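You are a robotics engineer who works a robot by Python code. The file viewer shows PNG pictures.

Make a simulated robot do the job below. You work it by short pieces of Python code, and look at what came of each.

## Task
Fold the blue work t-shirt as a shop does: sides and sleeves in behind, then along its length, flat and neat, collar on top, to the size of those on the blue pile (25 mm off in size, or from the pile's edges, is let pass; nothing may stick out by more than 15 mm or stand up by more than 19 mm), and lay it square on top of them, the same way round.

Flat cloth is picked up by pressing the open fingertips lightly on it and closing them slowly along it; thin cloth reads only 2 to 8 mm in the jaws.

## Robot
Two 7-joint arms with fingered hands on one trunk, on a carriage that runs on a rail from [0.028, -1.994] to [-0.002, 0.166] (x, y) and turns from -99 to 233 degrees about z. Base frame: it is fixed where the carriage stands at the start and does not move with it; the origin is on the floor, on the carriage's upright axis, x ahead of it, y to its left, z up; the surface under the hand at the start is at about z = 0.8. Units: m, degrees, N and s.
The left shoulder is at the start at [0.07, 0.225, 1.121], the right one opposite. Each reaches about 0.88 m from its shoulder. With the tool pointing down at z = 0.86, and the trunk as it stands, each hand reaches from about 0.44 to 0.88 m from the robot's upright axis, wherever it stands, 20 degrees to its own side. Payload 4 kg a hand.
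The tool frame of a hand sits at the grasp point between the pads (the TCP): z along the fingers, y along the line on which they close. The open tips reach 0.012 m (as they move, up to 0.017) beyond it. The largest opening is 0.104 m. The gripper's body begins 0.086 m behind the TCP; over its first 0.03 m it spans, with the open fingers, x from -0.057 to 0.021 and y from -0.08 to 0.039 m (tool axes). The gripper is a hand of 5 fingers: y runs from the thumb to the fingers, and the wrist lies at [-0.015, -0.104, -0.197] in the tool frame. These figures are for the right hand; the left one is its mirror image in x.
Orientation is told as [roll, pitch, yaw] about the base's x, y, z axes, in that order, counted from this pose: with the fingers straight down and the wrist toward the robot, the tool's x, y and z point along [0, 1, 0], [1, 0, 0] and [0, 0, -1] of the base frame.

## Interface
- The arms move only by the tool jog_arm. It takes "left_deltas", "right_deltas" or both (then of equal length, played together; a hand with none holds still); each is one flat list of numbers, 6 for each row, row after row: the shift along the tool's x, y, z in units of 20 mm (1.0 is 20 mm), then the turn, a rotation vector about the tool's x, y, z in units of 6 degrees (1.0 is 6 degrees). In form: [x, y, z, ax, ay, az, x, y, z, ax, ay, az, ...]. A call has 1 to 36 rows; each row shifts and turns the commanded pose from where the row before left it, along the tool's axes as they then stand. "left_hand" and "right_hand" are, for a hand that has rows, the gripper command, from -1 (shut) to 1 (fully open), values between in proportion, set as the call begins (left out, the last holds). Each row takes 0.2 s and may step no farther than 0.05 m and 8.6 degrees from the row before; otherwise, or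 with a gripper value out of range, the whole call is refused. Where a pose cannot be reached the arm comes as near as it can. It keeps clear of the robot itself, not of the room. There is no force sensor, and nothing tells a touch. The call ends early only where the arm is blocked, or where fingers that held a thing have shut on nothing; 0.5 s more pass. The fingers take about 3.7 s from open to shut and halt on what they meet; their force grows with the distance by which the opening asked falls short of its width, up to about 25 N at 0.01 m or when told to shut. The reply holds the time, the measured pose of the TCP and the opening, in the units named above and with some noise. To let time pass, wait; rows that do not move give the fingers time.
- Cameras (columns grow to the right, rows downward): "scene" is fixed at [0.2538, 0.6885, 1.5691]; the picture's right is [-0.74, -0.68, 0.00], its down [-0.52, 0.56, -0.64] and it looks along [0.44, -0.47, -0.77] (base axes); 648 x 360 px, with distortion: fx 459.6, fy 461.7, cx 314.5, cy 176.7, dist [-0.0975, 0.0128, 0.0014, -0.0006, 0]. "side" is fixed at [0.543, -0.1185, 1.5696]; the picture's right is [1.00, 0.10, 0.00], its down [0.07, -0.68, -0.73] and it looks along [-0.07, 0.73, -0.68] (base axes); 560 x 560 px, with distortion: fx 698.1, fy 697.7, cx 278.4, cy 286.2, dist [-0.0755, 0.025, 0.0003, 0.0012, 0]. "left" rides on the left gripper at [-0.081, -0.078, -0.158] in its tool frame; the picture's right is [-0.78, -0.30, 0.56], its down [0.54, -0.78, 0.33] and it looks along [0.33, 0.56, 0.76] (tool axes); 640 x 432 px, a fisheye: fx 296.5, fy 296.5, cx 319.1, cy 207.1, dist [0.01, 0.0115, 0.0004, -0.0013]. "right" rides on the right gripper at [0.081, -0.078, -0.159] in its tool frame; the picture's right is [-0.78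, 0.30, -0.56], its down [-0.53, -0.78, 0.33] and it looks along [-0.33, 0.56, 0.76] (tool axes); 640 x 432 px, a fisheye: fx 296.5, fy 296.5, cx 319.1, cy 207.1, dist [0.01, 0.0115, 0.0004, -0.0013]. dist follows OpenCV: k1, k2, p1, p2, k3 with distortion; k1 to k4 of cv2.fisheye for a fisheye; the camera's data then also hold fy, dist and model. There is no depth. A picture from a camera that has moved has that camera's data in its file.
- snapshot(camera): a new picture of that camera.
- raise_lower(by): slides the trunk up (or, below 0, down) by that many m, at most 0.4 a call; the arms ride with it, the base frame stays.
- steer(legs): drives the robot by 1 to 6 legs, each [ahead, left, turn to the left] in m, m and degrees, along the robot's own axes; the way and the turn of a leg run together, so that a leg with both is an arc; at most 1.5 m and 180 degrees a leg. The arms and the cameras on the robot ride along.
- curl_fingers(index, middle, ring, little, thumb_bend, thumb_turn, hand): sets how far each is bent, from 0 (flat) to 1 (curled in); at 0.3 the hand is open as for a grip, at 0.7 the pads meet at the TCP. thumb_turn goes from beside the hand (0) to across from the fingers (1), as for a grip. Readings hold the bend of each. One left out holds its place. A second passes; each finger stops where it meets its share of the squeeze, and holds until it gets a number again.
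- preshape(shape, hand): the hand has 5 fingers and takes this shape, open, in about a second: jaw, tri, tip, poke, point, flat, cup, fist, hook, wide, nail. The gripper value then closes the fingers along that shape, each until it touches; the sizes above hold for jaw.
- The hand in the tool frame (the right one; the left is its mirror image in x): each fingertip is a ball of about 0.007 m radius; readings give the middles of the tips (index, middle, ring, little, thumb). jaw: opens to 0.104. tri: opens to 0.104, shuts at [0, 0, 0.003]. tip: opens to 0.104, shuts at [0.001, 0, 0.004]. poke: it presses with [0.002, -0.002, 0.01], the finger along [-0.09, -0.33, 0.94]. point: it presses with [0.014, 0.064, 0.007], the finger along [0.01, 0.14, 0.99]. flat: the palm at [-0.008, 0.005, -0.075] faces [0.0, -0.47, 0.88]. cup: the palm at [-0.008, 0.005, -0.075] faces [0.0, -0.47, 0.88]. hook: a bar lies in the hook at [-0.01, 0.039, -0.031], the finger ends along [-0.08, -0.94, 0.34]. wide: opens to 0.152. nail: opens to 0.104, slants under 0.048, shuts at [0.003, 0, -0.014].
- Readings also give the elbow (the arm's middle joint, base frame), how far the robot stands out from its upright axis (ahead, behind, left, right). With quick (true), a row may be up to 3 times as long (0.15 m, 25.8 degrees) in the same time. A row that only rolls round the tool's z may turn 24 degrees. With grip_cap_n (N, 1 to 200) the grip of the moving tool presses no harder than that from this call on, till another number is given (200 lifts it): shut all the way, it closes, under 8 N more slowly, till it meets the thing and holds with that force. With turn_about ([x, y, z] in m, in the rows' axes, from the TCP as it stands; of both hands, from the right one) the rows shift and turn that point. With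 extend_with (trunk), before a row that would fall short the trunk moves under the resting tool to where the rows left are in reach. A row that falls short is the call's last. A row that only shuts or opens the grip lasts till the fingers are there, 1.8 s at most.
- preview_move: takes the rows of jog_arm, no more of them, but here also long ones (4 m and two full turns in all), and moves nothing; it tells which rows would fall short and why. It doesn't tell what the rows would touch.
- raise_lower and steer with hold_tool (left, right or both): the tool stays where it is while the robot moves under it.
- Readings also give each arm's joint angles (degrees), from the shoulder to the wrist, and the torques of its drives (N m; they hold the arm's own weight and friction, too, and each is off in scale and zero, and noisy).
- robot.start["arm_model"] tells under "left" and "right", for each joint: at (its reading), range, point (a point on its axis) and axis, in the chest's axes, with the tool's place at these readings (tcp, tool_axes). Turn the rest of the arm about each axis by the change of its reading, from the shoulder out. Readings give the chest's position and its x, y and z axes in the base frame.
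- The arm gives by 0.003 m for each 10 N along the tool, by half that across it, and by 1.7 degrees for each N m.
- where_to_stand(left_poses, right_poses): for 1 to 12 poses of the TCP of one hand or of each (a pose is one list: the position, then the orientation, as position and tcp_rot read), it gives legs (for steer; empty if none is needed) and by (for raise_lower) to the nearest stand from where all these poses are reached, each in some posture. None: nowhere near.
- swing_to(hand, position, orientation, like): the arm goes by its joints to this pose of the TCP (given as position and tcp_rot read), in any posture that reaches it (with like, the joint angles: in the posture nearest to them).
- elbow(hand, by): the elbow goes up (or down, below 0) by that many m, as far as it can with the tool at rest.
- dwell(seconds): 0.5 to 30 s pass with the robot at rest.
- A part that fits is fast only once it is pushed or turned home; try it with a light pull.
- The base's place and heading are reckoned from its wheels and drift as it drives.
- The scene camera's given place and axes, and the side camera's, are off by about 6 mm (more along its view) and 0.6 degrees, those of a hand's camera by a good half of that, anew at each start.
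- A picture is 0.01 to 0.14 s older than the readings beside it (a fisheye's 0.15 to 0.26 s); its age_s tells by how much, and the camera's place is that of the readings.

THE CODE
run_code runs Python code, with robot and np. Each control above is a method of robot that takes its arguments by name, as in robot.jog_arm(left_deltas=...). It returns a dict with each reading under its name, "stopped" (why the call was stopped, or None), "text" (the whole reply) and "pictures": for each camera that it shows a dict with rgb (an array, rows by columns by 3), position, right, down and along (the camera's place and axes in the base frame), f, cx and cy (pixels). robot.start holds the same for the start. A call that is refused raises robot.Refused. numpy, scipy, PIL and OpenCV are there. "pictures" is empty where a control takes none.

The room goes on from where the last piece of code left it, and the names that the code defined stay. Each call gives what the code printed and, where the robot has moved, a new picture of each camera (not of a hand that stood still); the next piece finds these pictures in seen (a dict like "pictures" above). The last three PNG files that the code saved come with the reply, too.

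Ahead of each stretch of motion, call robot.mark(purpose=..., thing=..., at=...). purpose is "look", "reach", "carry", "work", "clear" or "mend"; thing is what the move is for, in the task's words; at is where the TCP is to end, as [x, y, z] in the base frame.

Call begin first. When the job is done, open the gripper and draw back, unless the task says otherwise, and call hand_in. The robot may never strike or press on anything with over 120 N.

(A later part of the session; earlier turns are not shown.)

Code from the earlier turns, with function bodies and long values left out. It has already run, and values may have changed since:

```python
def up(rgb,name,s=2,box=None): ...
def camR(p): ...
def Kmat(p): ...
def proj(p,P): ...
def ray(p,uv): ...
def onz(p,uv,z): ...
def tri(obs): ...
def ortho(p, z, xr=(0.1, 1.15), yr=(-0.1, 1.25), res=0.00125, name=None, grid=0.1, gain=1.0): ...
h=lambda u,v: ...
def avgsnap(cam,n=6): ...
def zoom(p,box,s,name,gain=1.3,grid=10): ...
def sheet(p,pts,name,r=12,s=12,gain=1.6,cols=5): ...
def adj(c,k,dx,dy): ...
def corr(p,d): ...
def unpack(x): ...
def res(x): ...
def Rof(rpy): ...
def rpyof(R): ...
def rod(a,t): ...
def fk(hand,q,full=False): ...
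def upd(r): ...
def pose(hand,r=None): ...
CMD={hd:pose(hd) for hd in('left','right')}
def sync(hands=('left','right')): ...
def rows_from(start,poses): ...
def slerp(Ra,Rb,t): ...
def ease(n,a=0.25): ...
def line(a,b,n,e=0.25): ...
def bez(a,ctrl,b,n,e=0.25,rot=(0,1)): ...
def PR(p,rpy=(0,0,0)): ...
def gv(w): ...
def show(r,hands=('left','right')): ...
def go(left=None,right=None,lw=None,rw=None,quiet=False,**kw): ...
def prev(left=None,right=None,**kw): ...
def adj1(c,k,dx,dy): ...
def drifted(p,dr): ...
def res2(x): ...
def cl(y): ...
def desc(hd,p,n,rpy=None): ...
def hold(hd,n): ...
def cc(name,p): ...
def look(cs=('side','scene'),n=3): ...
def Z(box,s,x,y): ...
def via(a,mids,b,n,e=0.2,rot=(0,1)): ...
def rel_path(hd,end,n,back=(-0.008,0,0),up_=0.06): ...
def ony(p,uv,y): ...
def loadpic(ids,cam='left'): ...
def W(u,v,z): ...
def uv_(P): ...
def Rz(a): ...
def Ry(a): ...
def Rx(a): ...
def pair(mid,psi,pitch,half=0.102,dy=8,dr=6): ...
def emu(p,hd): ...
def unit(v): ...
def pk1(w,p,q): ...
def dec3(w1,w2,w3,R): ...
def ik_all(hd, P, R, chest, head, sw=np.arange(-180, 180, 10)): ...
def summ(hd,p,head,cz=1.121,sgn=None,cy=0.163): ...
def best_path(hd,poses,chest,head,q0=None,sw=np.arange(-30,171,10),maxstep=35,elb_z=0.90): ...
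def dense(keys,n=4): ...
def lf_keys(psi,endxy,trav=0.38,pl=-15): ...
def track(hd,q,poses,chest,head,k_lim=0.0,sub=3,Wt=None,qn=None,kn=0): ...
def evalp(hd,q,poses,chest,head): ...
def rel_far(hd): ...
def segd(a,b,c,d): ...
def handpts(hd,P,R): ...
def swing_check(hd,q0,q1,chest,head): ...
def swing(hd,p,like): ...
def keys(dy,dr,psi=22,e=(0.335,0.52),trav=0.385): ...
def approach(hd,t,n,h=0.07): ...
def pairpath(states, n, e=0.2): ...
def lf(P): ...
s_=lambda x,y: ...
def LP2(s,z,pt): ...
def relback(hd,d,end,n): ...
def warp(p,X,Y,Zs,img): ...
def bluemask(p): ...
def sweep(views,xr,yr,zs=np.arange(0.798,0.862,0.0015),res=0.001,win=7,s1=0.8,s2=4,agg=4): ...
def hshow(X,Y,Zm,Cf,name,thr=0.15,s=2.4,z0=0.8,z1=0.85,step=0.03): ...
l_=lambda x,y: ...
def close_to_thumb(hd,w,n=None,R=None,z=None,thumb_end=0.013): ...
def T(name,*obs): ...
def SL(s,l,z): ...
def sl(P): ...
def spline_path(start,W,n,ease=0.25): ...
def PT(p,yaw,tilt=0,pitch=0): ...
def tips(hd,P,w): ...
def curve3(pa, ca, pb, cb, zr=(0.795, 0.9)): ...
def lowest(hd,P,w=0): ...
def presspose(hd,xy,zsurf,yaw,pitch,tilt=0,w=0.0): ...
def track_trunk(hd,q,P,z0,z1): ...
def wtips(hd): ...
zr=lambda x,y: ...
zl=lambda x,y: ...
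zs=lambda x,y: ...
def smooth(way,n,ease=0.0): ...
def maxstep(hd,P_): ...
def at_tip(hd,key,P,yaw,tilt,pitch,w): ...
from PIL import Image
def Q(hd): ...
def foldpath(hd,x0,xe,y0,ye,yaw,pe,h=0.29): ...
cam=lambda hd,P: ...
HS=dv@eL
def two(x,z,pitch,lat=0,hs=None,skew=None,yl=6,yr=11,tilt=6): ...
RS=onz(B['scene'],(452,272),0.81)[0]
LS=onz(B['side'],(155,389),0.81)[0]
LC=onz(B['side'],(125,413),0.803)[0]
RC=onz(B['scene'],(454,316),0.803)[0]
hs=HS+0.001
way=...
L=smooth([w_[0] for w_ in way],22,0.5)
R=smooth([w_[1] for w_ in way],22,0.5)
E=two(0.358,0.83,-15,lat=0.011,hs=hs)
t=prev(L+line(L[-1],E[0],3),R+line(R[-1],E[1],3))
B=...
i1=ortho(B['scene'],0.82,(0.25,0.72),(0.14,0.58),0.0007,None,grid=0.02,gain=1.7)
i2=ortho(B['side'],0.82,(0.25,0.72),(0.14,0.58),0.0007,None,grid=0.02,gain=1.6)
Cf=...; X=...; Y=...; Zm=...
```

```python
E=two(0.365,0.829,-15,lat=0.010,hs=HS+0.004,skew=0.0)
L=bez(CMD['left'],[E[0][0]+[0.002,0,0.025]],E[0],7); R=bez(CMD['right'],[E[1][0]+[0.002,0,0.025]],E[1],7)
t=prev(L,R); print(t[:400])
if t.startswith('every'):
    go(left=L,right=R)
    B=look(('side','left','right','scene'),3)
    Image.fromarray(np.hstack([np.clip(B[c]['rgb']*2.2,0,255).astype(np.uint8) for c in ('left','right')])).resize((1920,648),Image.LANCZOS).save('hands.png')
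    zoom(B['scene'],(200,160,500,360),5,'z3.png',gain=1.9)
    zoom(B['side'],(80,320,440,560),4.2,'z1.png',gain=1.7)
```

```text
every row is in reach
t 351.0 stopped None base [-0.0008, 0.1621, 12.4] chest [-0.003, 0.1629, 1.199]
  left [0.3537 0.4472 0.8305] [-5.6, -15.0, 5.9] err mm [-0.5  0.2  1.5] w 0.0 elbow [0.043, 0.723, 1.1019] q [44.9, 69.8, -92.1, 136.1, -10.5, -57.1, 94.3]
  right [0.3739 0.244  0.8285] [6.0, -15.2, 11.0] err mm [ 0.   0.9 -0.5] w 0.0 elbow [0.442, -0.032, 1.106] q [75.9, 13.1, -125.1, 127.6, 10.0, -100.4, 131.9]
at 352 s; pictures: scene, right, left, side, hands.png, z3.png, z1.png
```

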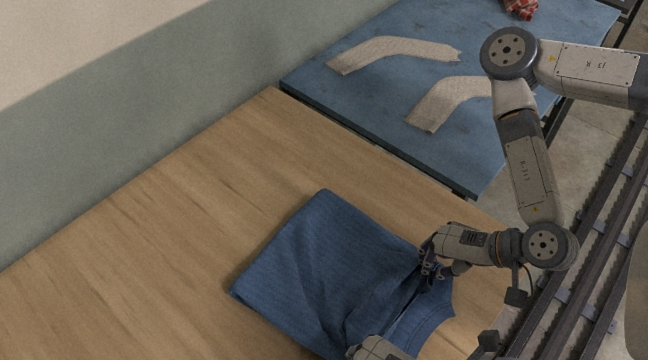

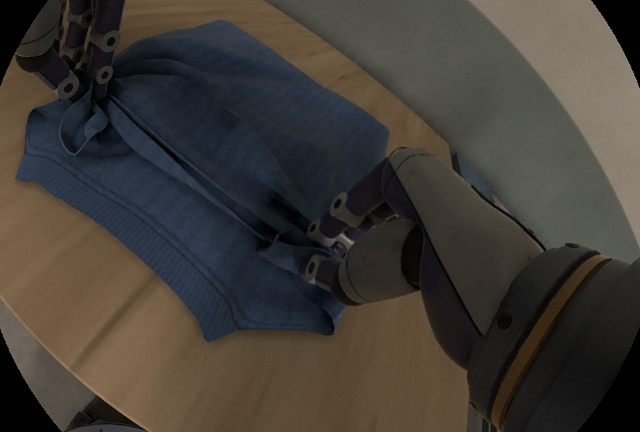

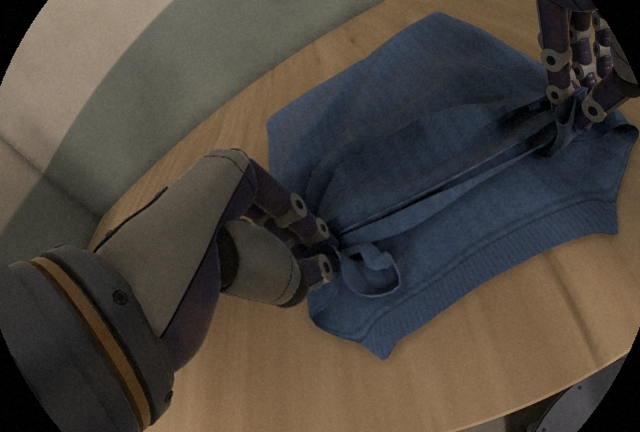

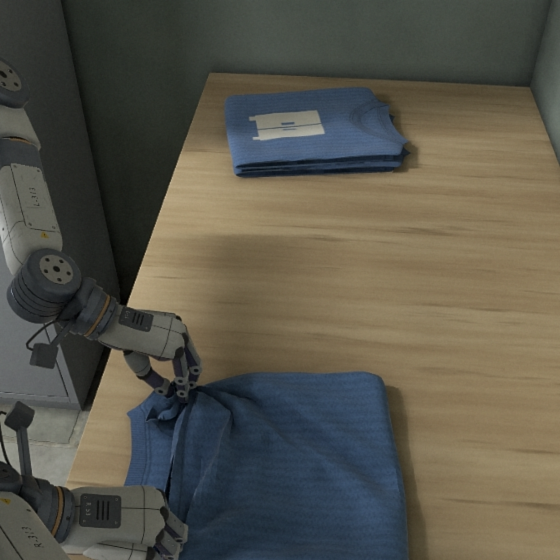

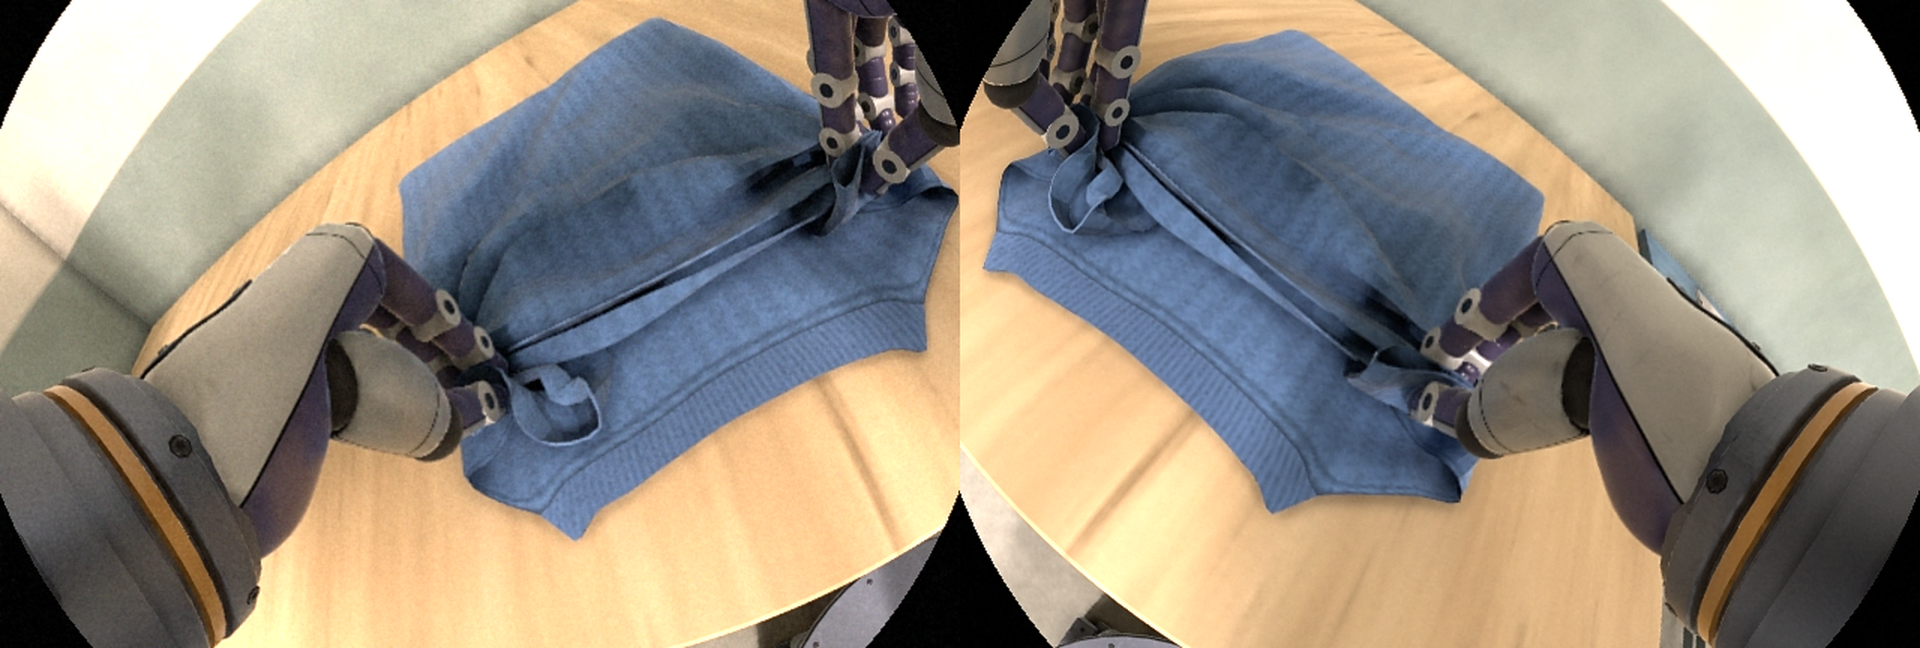

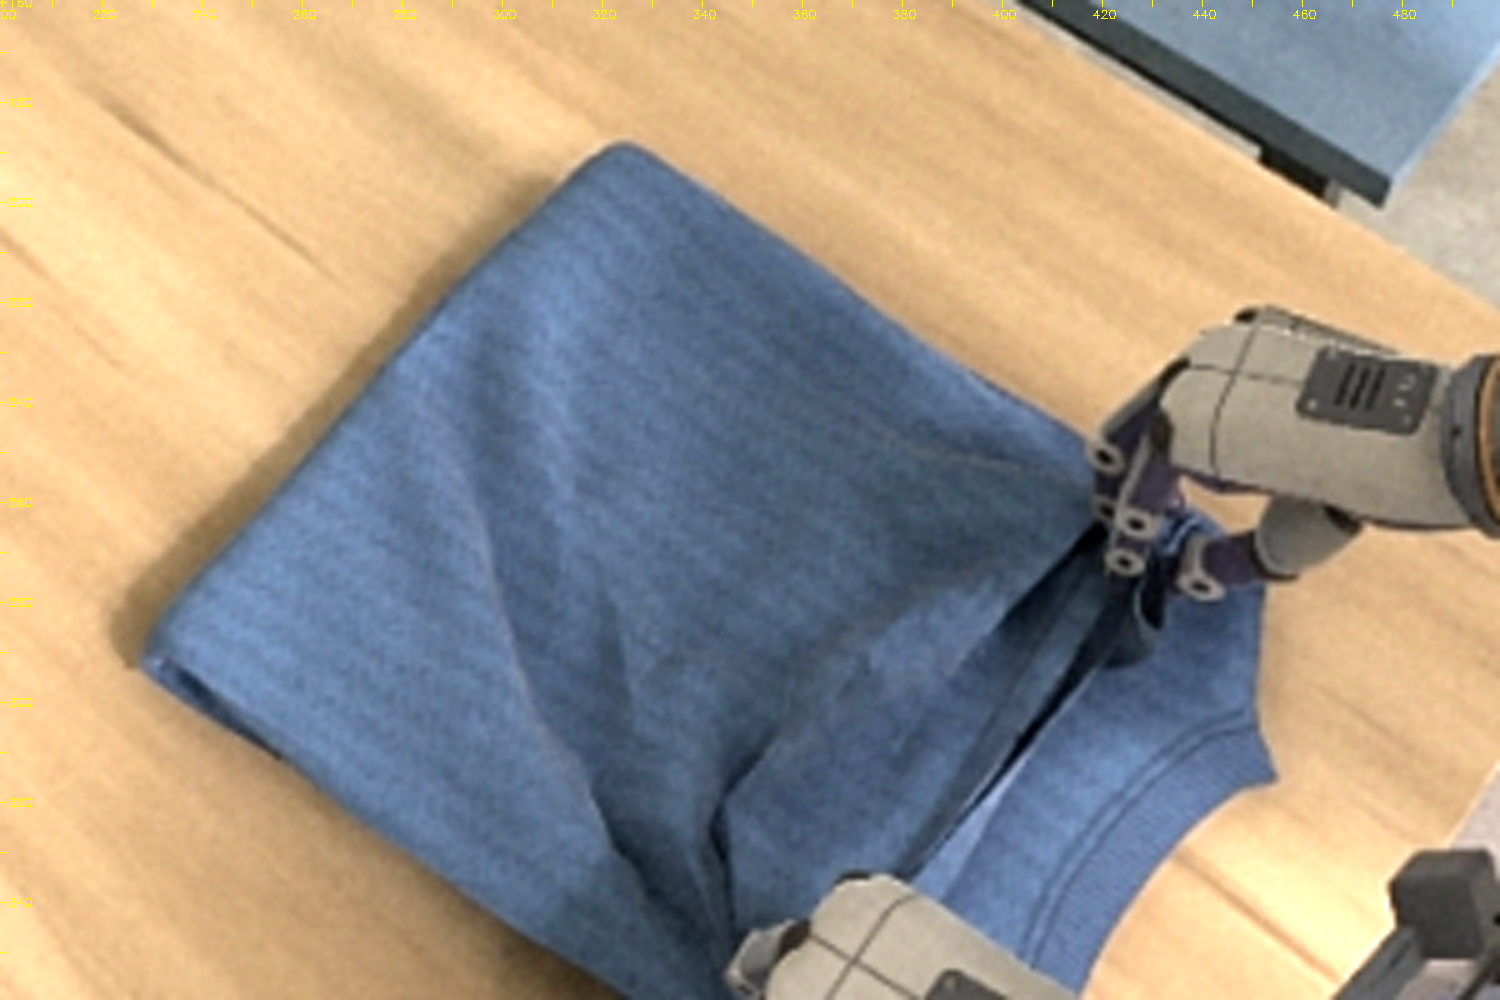

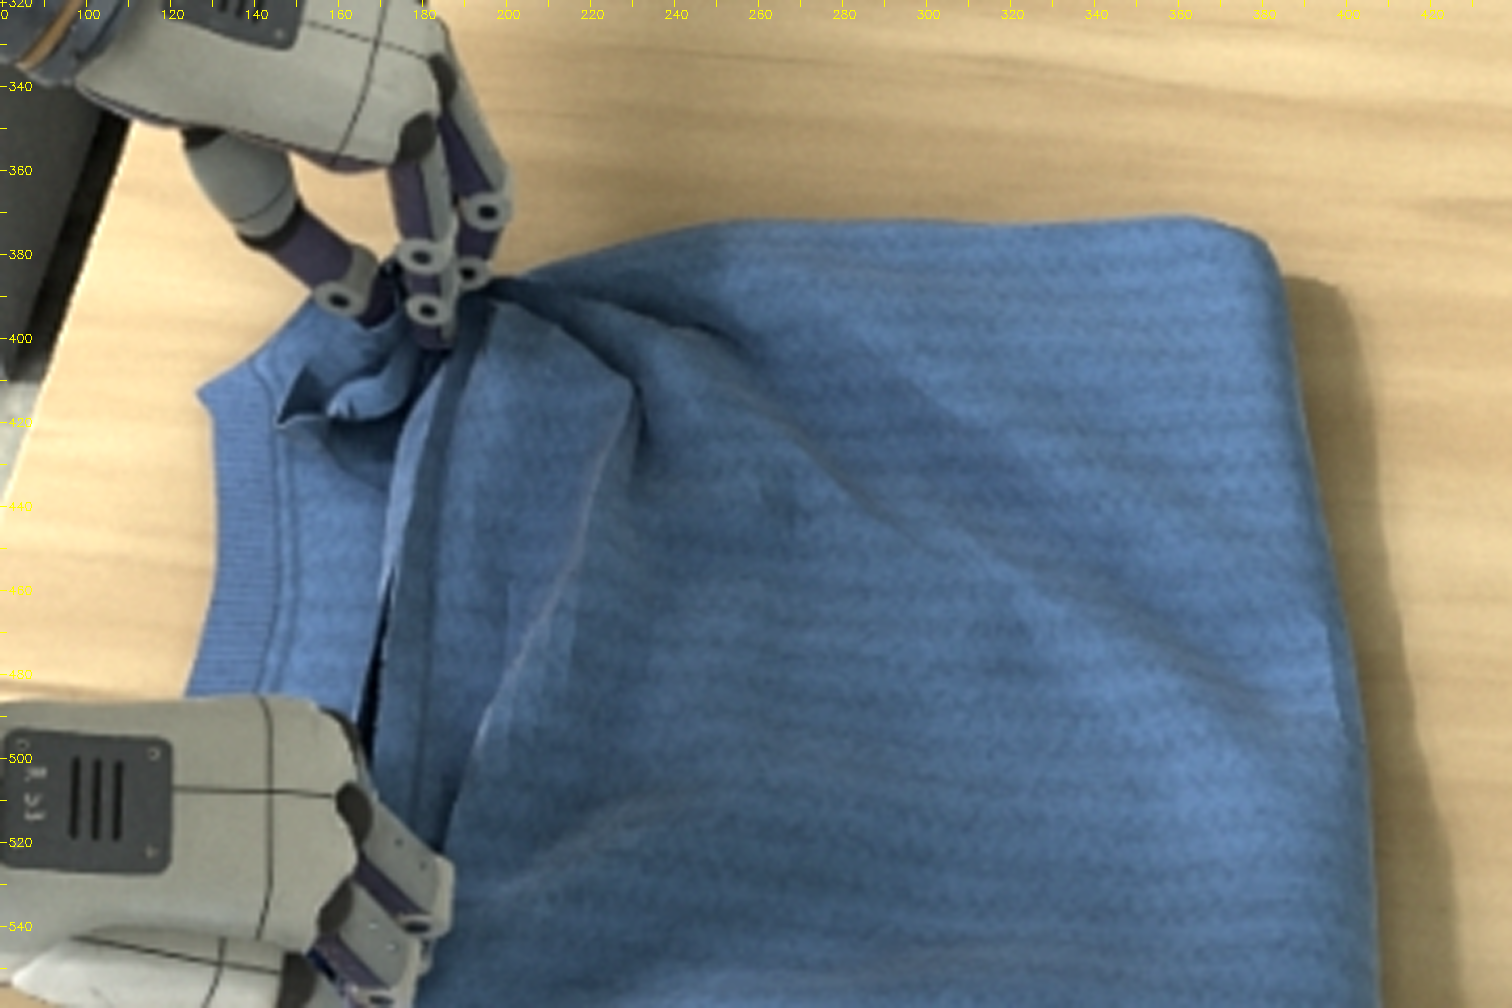

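```python
w=0.036; L=[];R=[]
mL=tips('left',CMD['left'],0.0)['mid']; mR=tips('right',CMD['right'],0.0)['mid']
for i in range(7):
    s=min(1,(i+1)/6.4)
    L.append(at_tip('left','mid',mL,6,-6,-15+13*s,w*s)); R.append(at_tip('right','mid',mR,11,6,-15+13*s,w*s))
t=prev(L,R); print(t[:400]); print(tips('left',L[-1],w))
if t.startswith('every'):
    robot.mark(purpose='clear',thing='hem of the blue work t-shirt',at=[float(v) for v in L[-1][0]])
    go(left=L,right=R,lw=w,rw=w)
    B=look(('side','left','right','scene'),3)
    Image.fromarray(np.hstack([np.clip(B[c]['rgb']*2.2,0,255).astype(np.uint8) for c in ('left','right')])).resize((1920,648),Image.LANCZOS).save('hands.png')
    zoom(B['scene'],(200,160,500,360),5,'z3.png',gain=1.9)
    zoom(B['side'],(80,320,440,560),4.2,'z1.png',gain=1.7)
```

```text
every row is in reach
{'idx': array([0.3629, 0.4416, 0.8277]), 'mid': array([0.3612, 0.4584, 0.8259]), 'ring': array([0.3603, 0.4757, 0.8282]), 'lit': array([0.3592, 0.492 , 0.8396]), 'thumb': array([0.3106, 0.4422, 0.8263])}
t 353.5 stopped None base [-0.0008, 0.1621, 12.4] chest [-0.0027, 0.163, 1.2]
  left [0.3358 0.4456 0.8318] [-5.9, -1.8, 6.0] err mm [-1.5  0.3  1.6] w 0.0367 elbow [0.054, 0.726, 1.116] q [51.8, 69.9, -91.3, 136.9, 14.0, -58.8, 83.5]
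  right [0.3577 0.2401 0.8296] [5.7, -2.2, 11.0] err mm [ 0.6  0.3 -0.6] w 0.0364 elbow [0.445, -0.054, 1.119] q [77.5, 17.0, -118.7, 128.9, 23.6, -91.8, 127.3]
at 354 s; pictures: scene, right, left, side, hands.png, z3.png, z1.png
```

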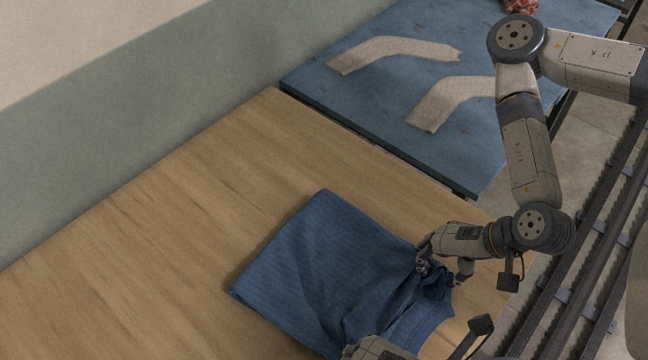

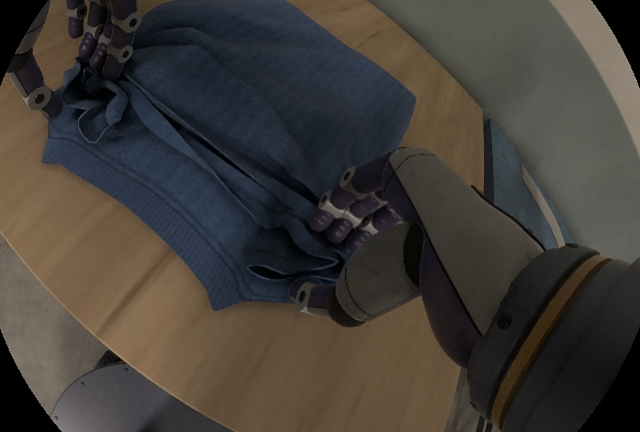

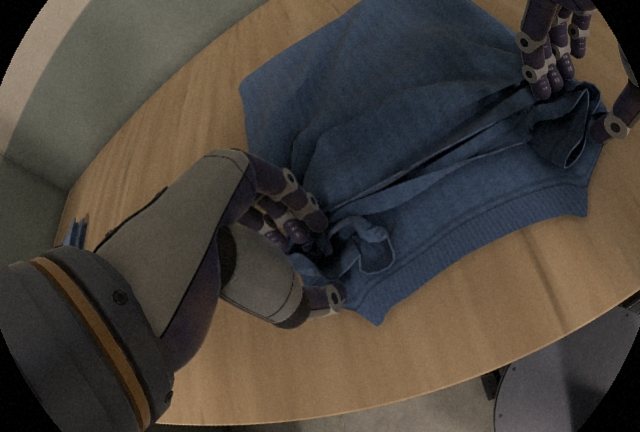

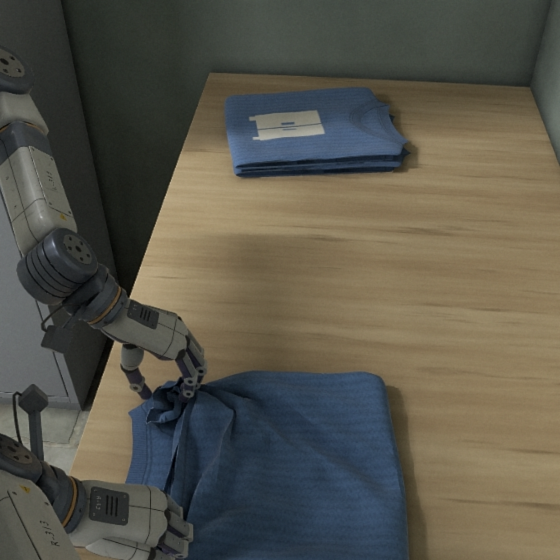

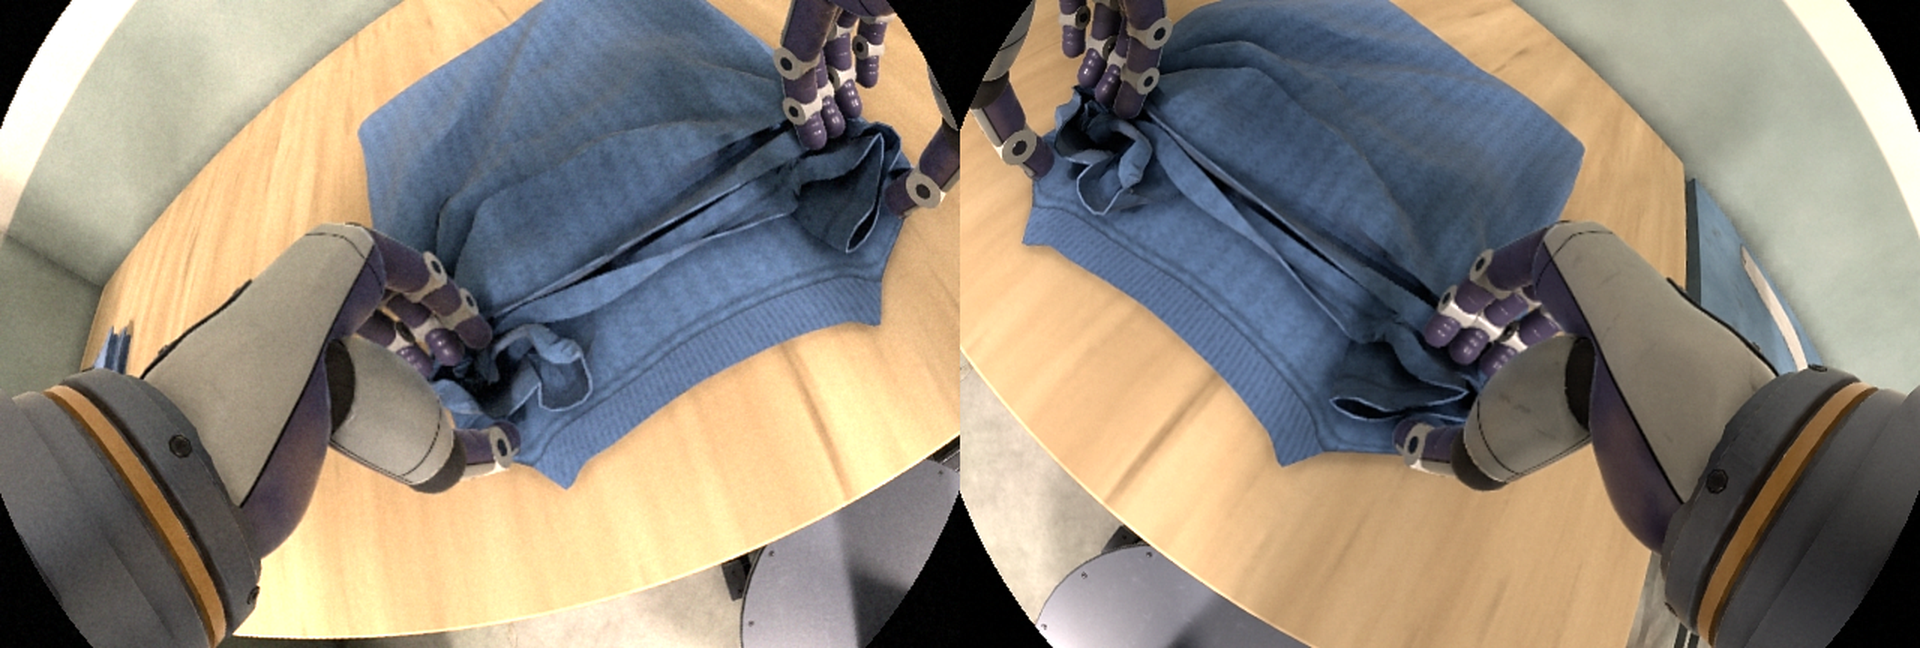

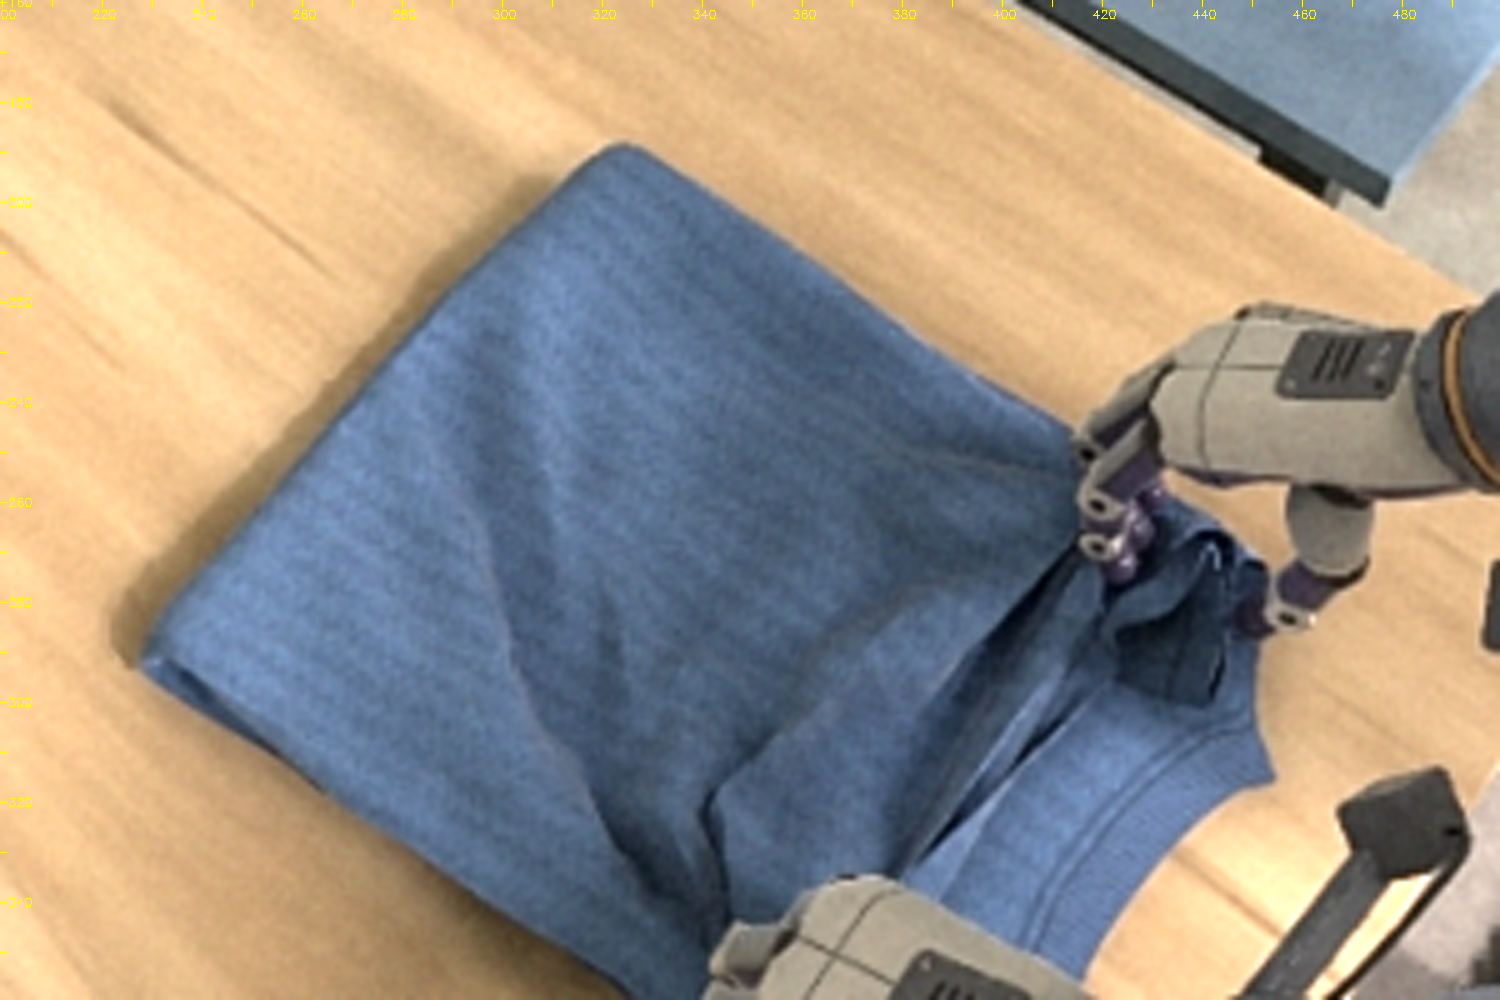

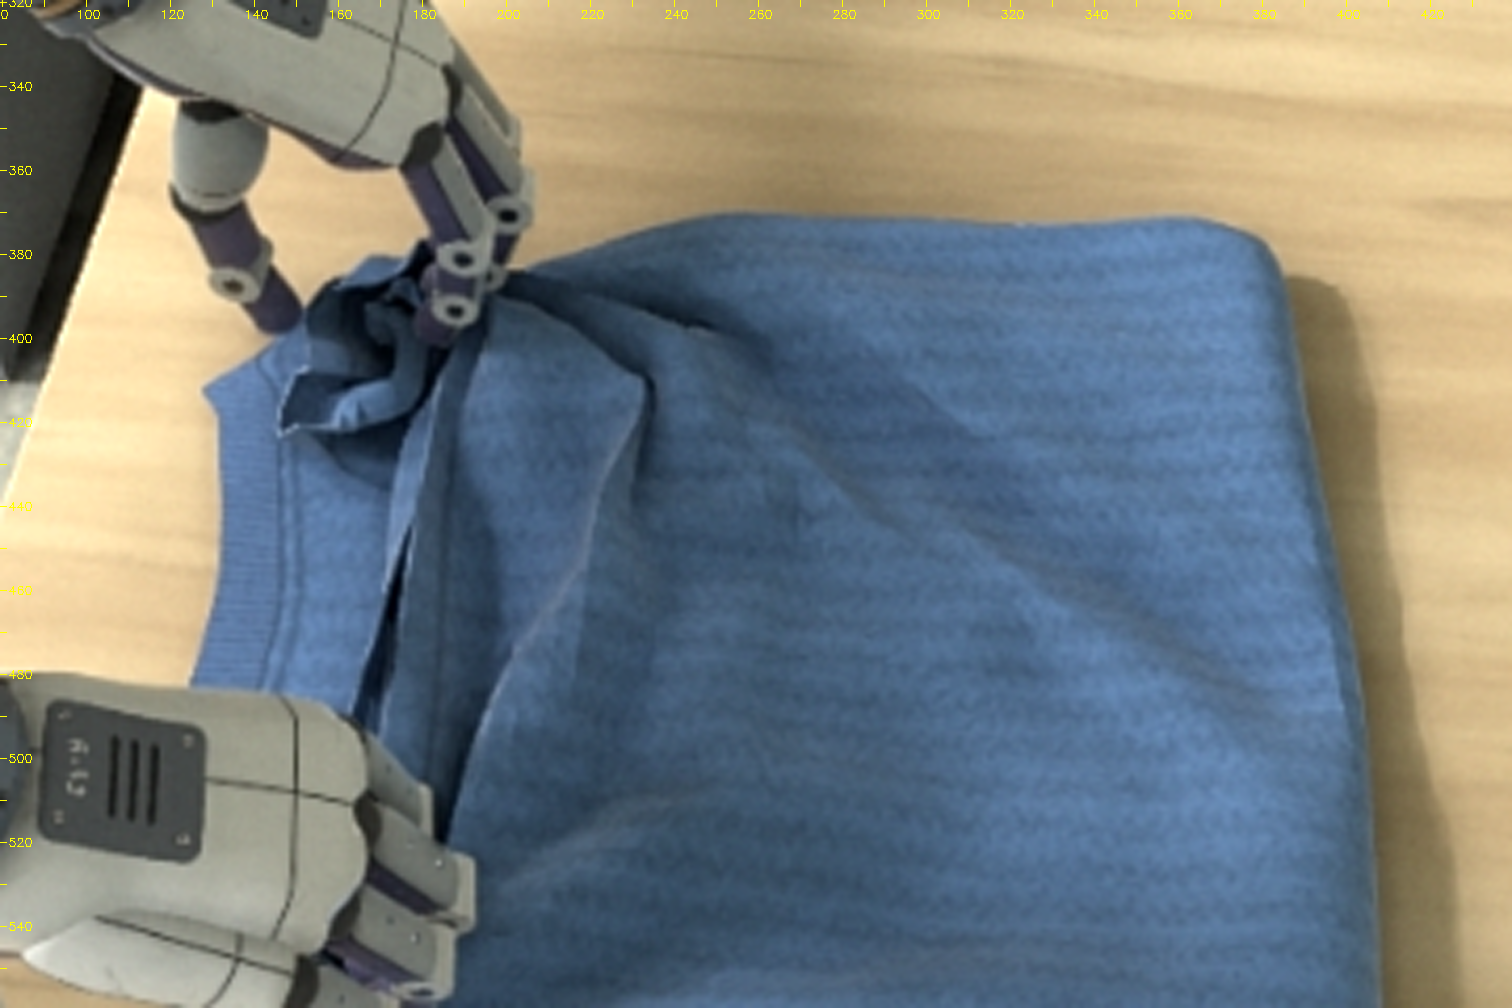

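```python
EL=PT((0.375,0.50,0.93),0,-3,3); ER=PT((0.385,0.185,0.93),11,3,3)
a=CMD['left']; b=CMD['right']
L=bez(a,[a[0]+[0.004,0,0.06]],EL,8,rot=(0.2,1)); R=bez(b,[b[0]+[0.004,0,0.06]],ER,8,rot=(0.2,1))
t=prev(L,R); print(t[:400])
if t.startswith('every'):
    robot.mark(purpose='clear',thing='hem of the blue work t-shirt',at=[float(v) for v in L[-1][0]])
    go(left=L,right=R)
    B=look(('side','left','right','scene'),5)
    Image.fromarray(np.hstack([np.clip(B[c]['rgb']*2.2,0,255).astype(np.uint8) for c in ('left','right')])).resize((1920,648),Image.LANCZOS).save('hands.png')
    zoom(B['scene'],(200,160,500,360),5,'z3.png',gain=1.9)
    zoom(B['side'],(80,320,440,560),4.2,'z1.png',gain=1.7)
```

```text
every row is in reach
t 355.9 stopped None base [-0.0008, 0.1621, 12.4] chest [-0.0028, 0.163, 1.1981]
  left [0.3748 0.5003 0.9324] [-3.0, 2.8, 0.0] err mm [-0.2  0.3  2.4] w 0.0367 elbow [0.041, 0.736, 1.17] q [73.1, 76.2, -85.6, 133.2, 53.6, -59.3, 54.3]
  right [0.3847 0.1855 0.9294] [2.8, 2.8, 11.0] err mm [-0.3  0.5 -0.6] w 0.0364 elbow [0.442, -0.134, 1.2] q [91.5, 31.4, -107.5, 139.2, 45.3, -89.2, 115.0]
at 356 s; pictures: scene, right, left, side, hands.png, z3.png, z1.png
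```

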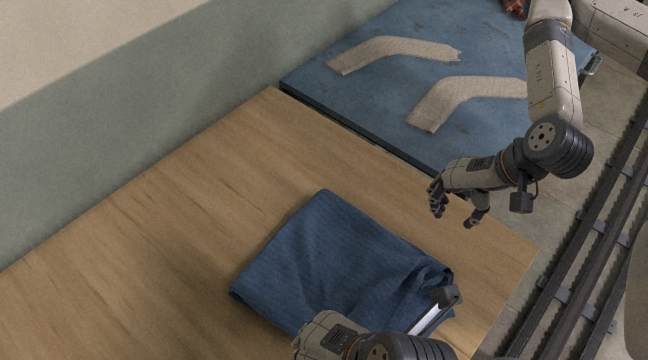

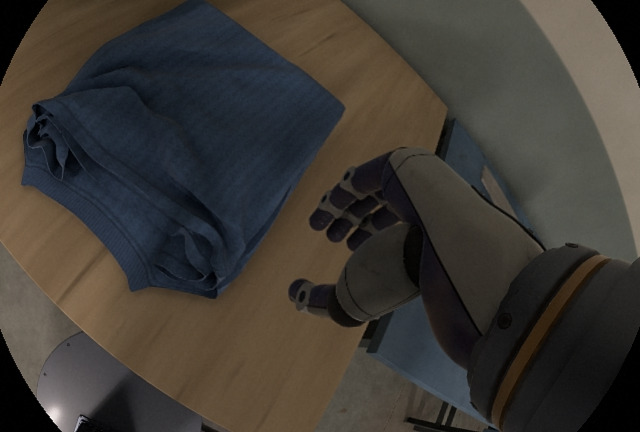

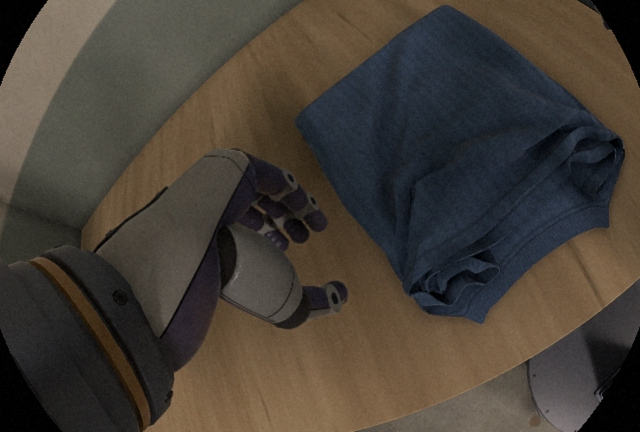

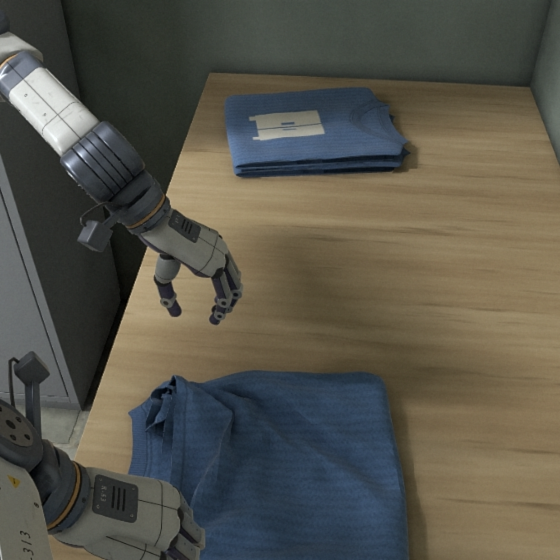

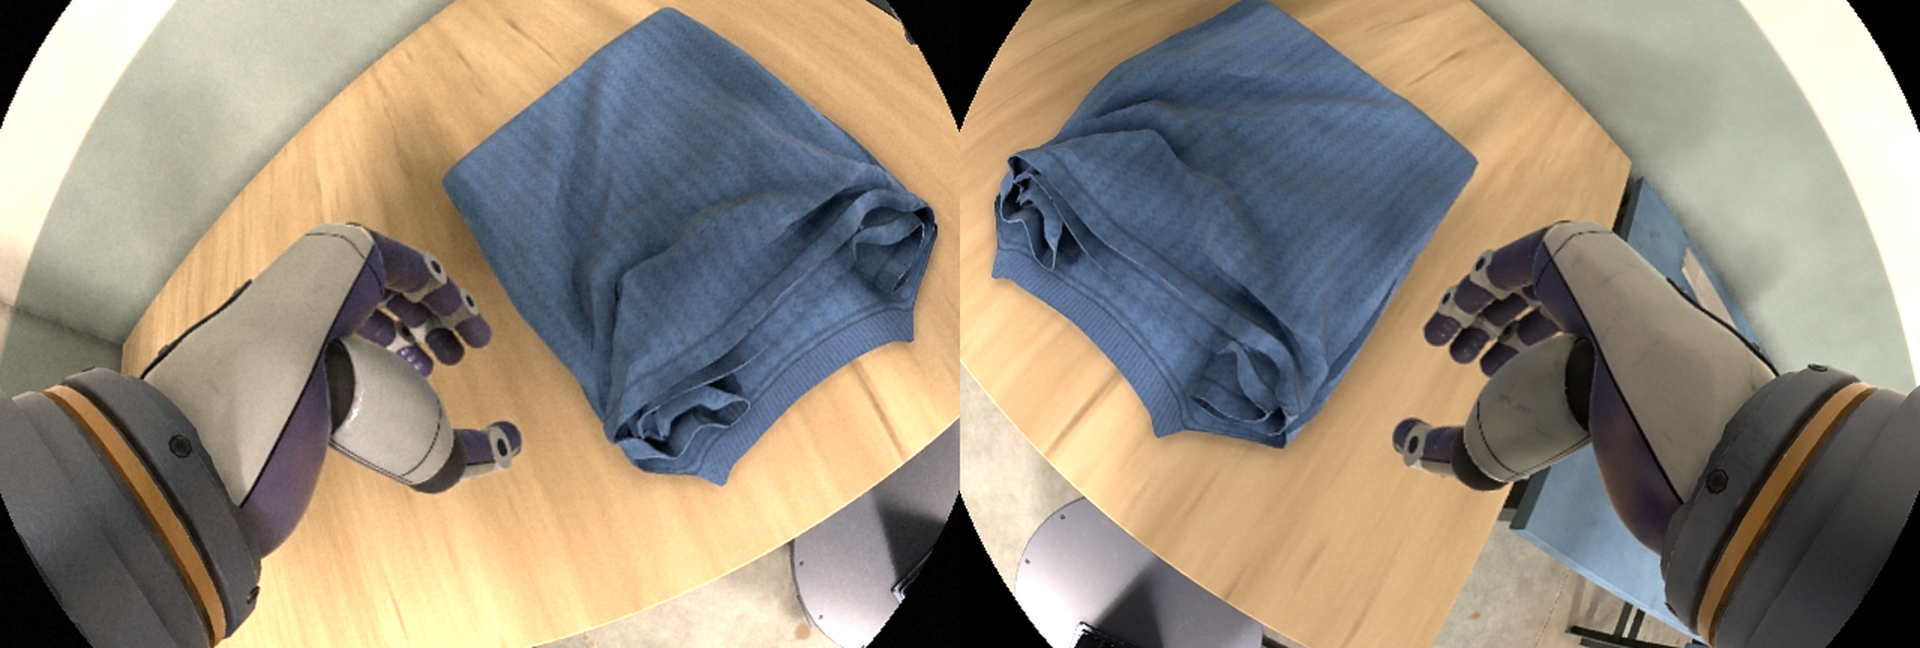

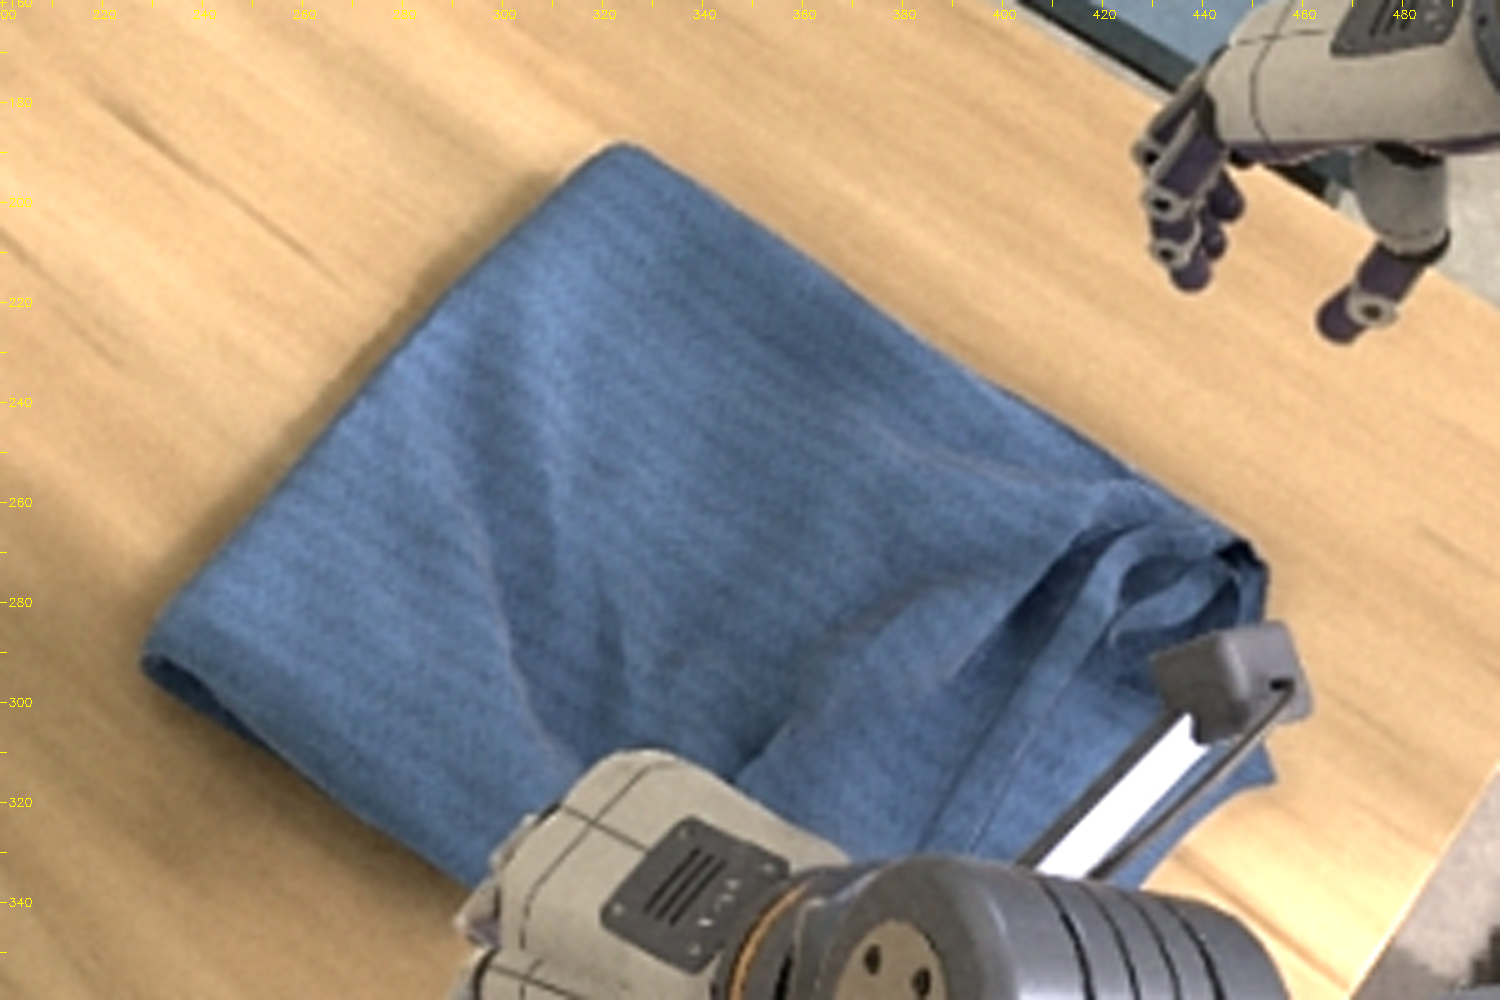

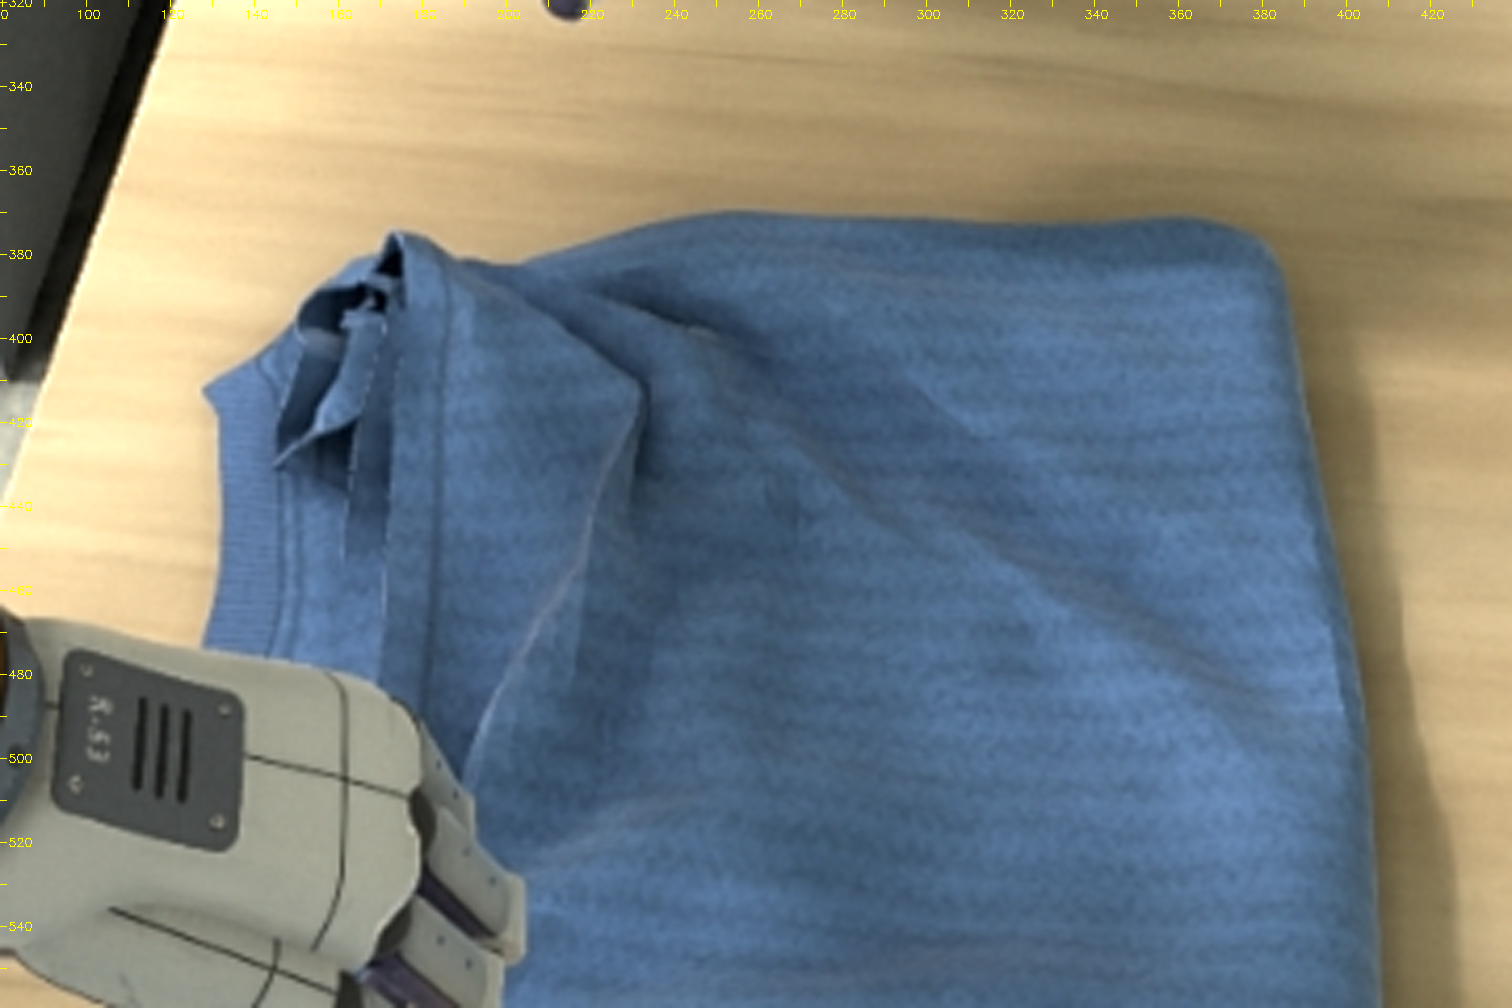

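```python
zoom(B['left'],(360,90,640,340),5,'z1.png',gain=2.8)
zoom(B['right'],(10,60,270,310),5,'z2.png',gain=2.8)
X,Y,Zm,Cf=sweep([B['left'],B['right']],(0.28,0.69),(0.18,0.55),zs=np.arange(0.794,0.87,0.001),res=0.001)
hshow(X,Y,Zm,Cf,'h.png',s=3,z0=0.8,z1=0.855,step=0.015)
```

```text
at 356 s; pictures: z1.png, z2.png, h.png
```

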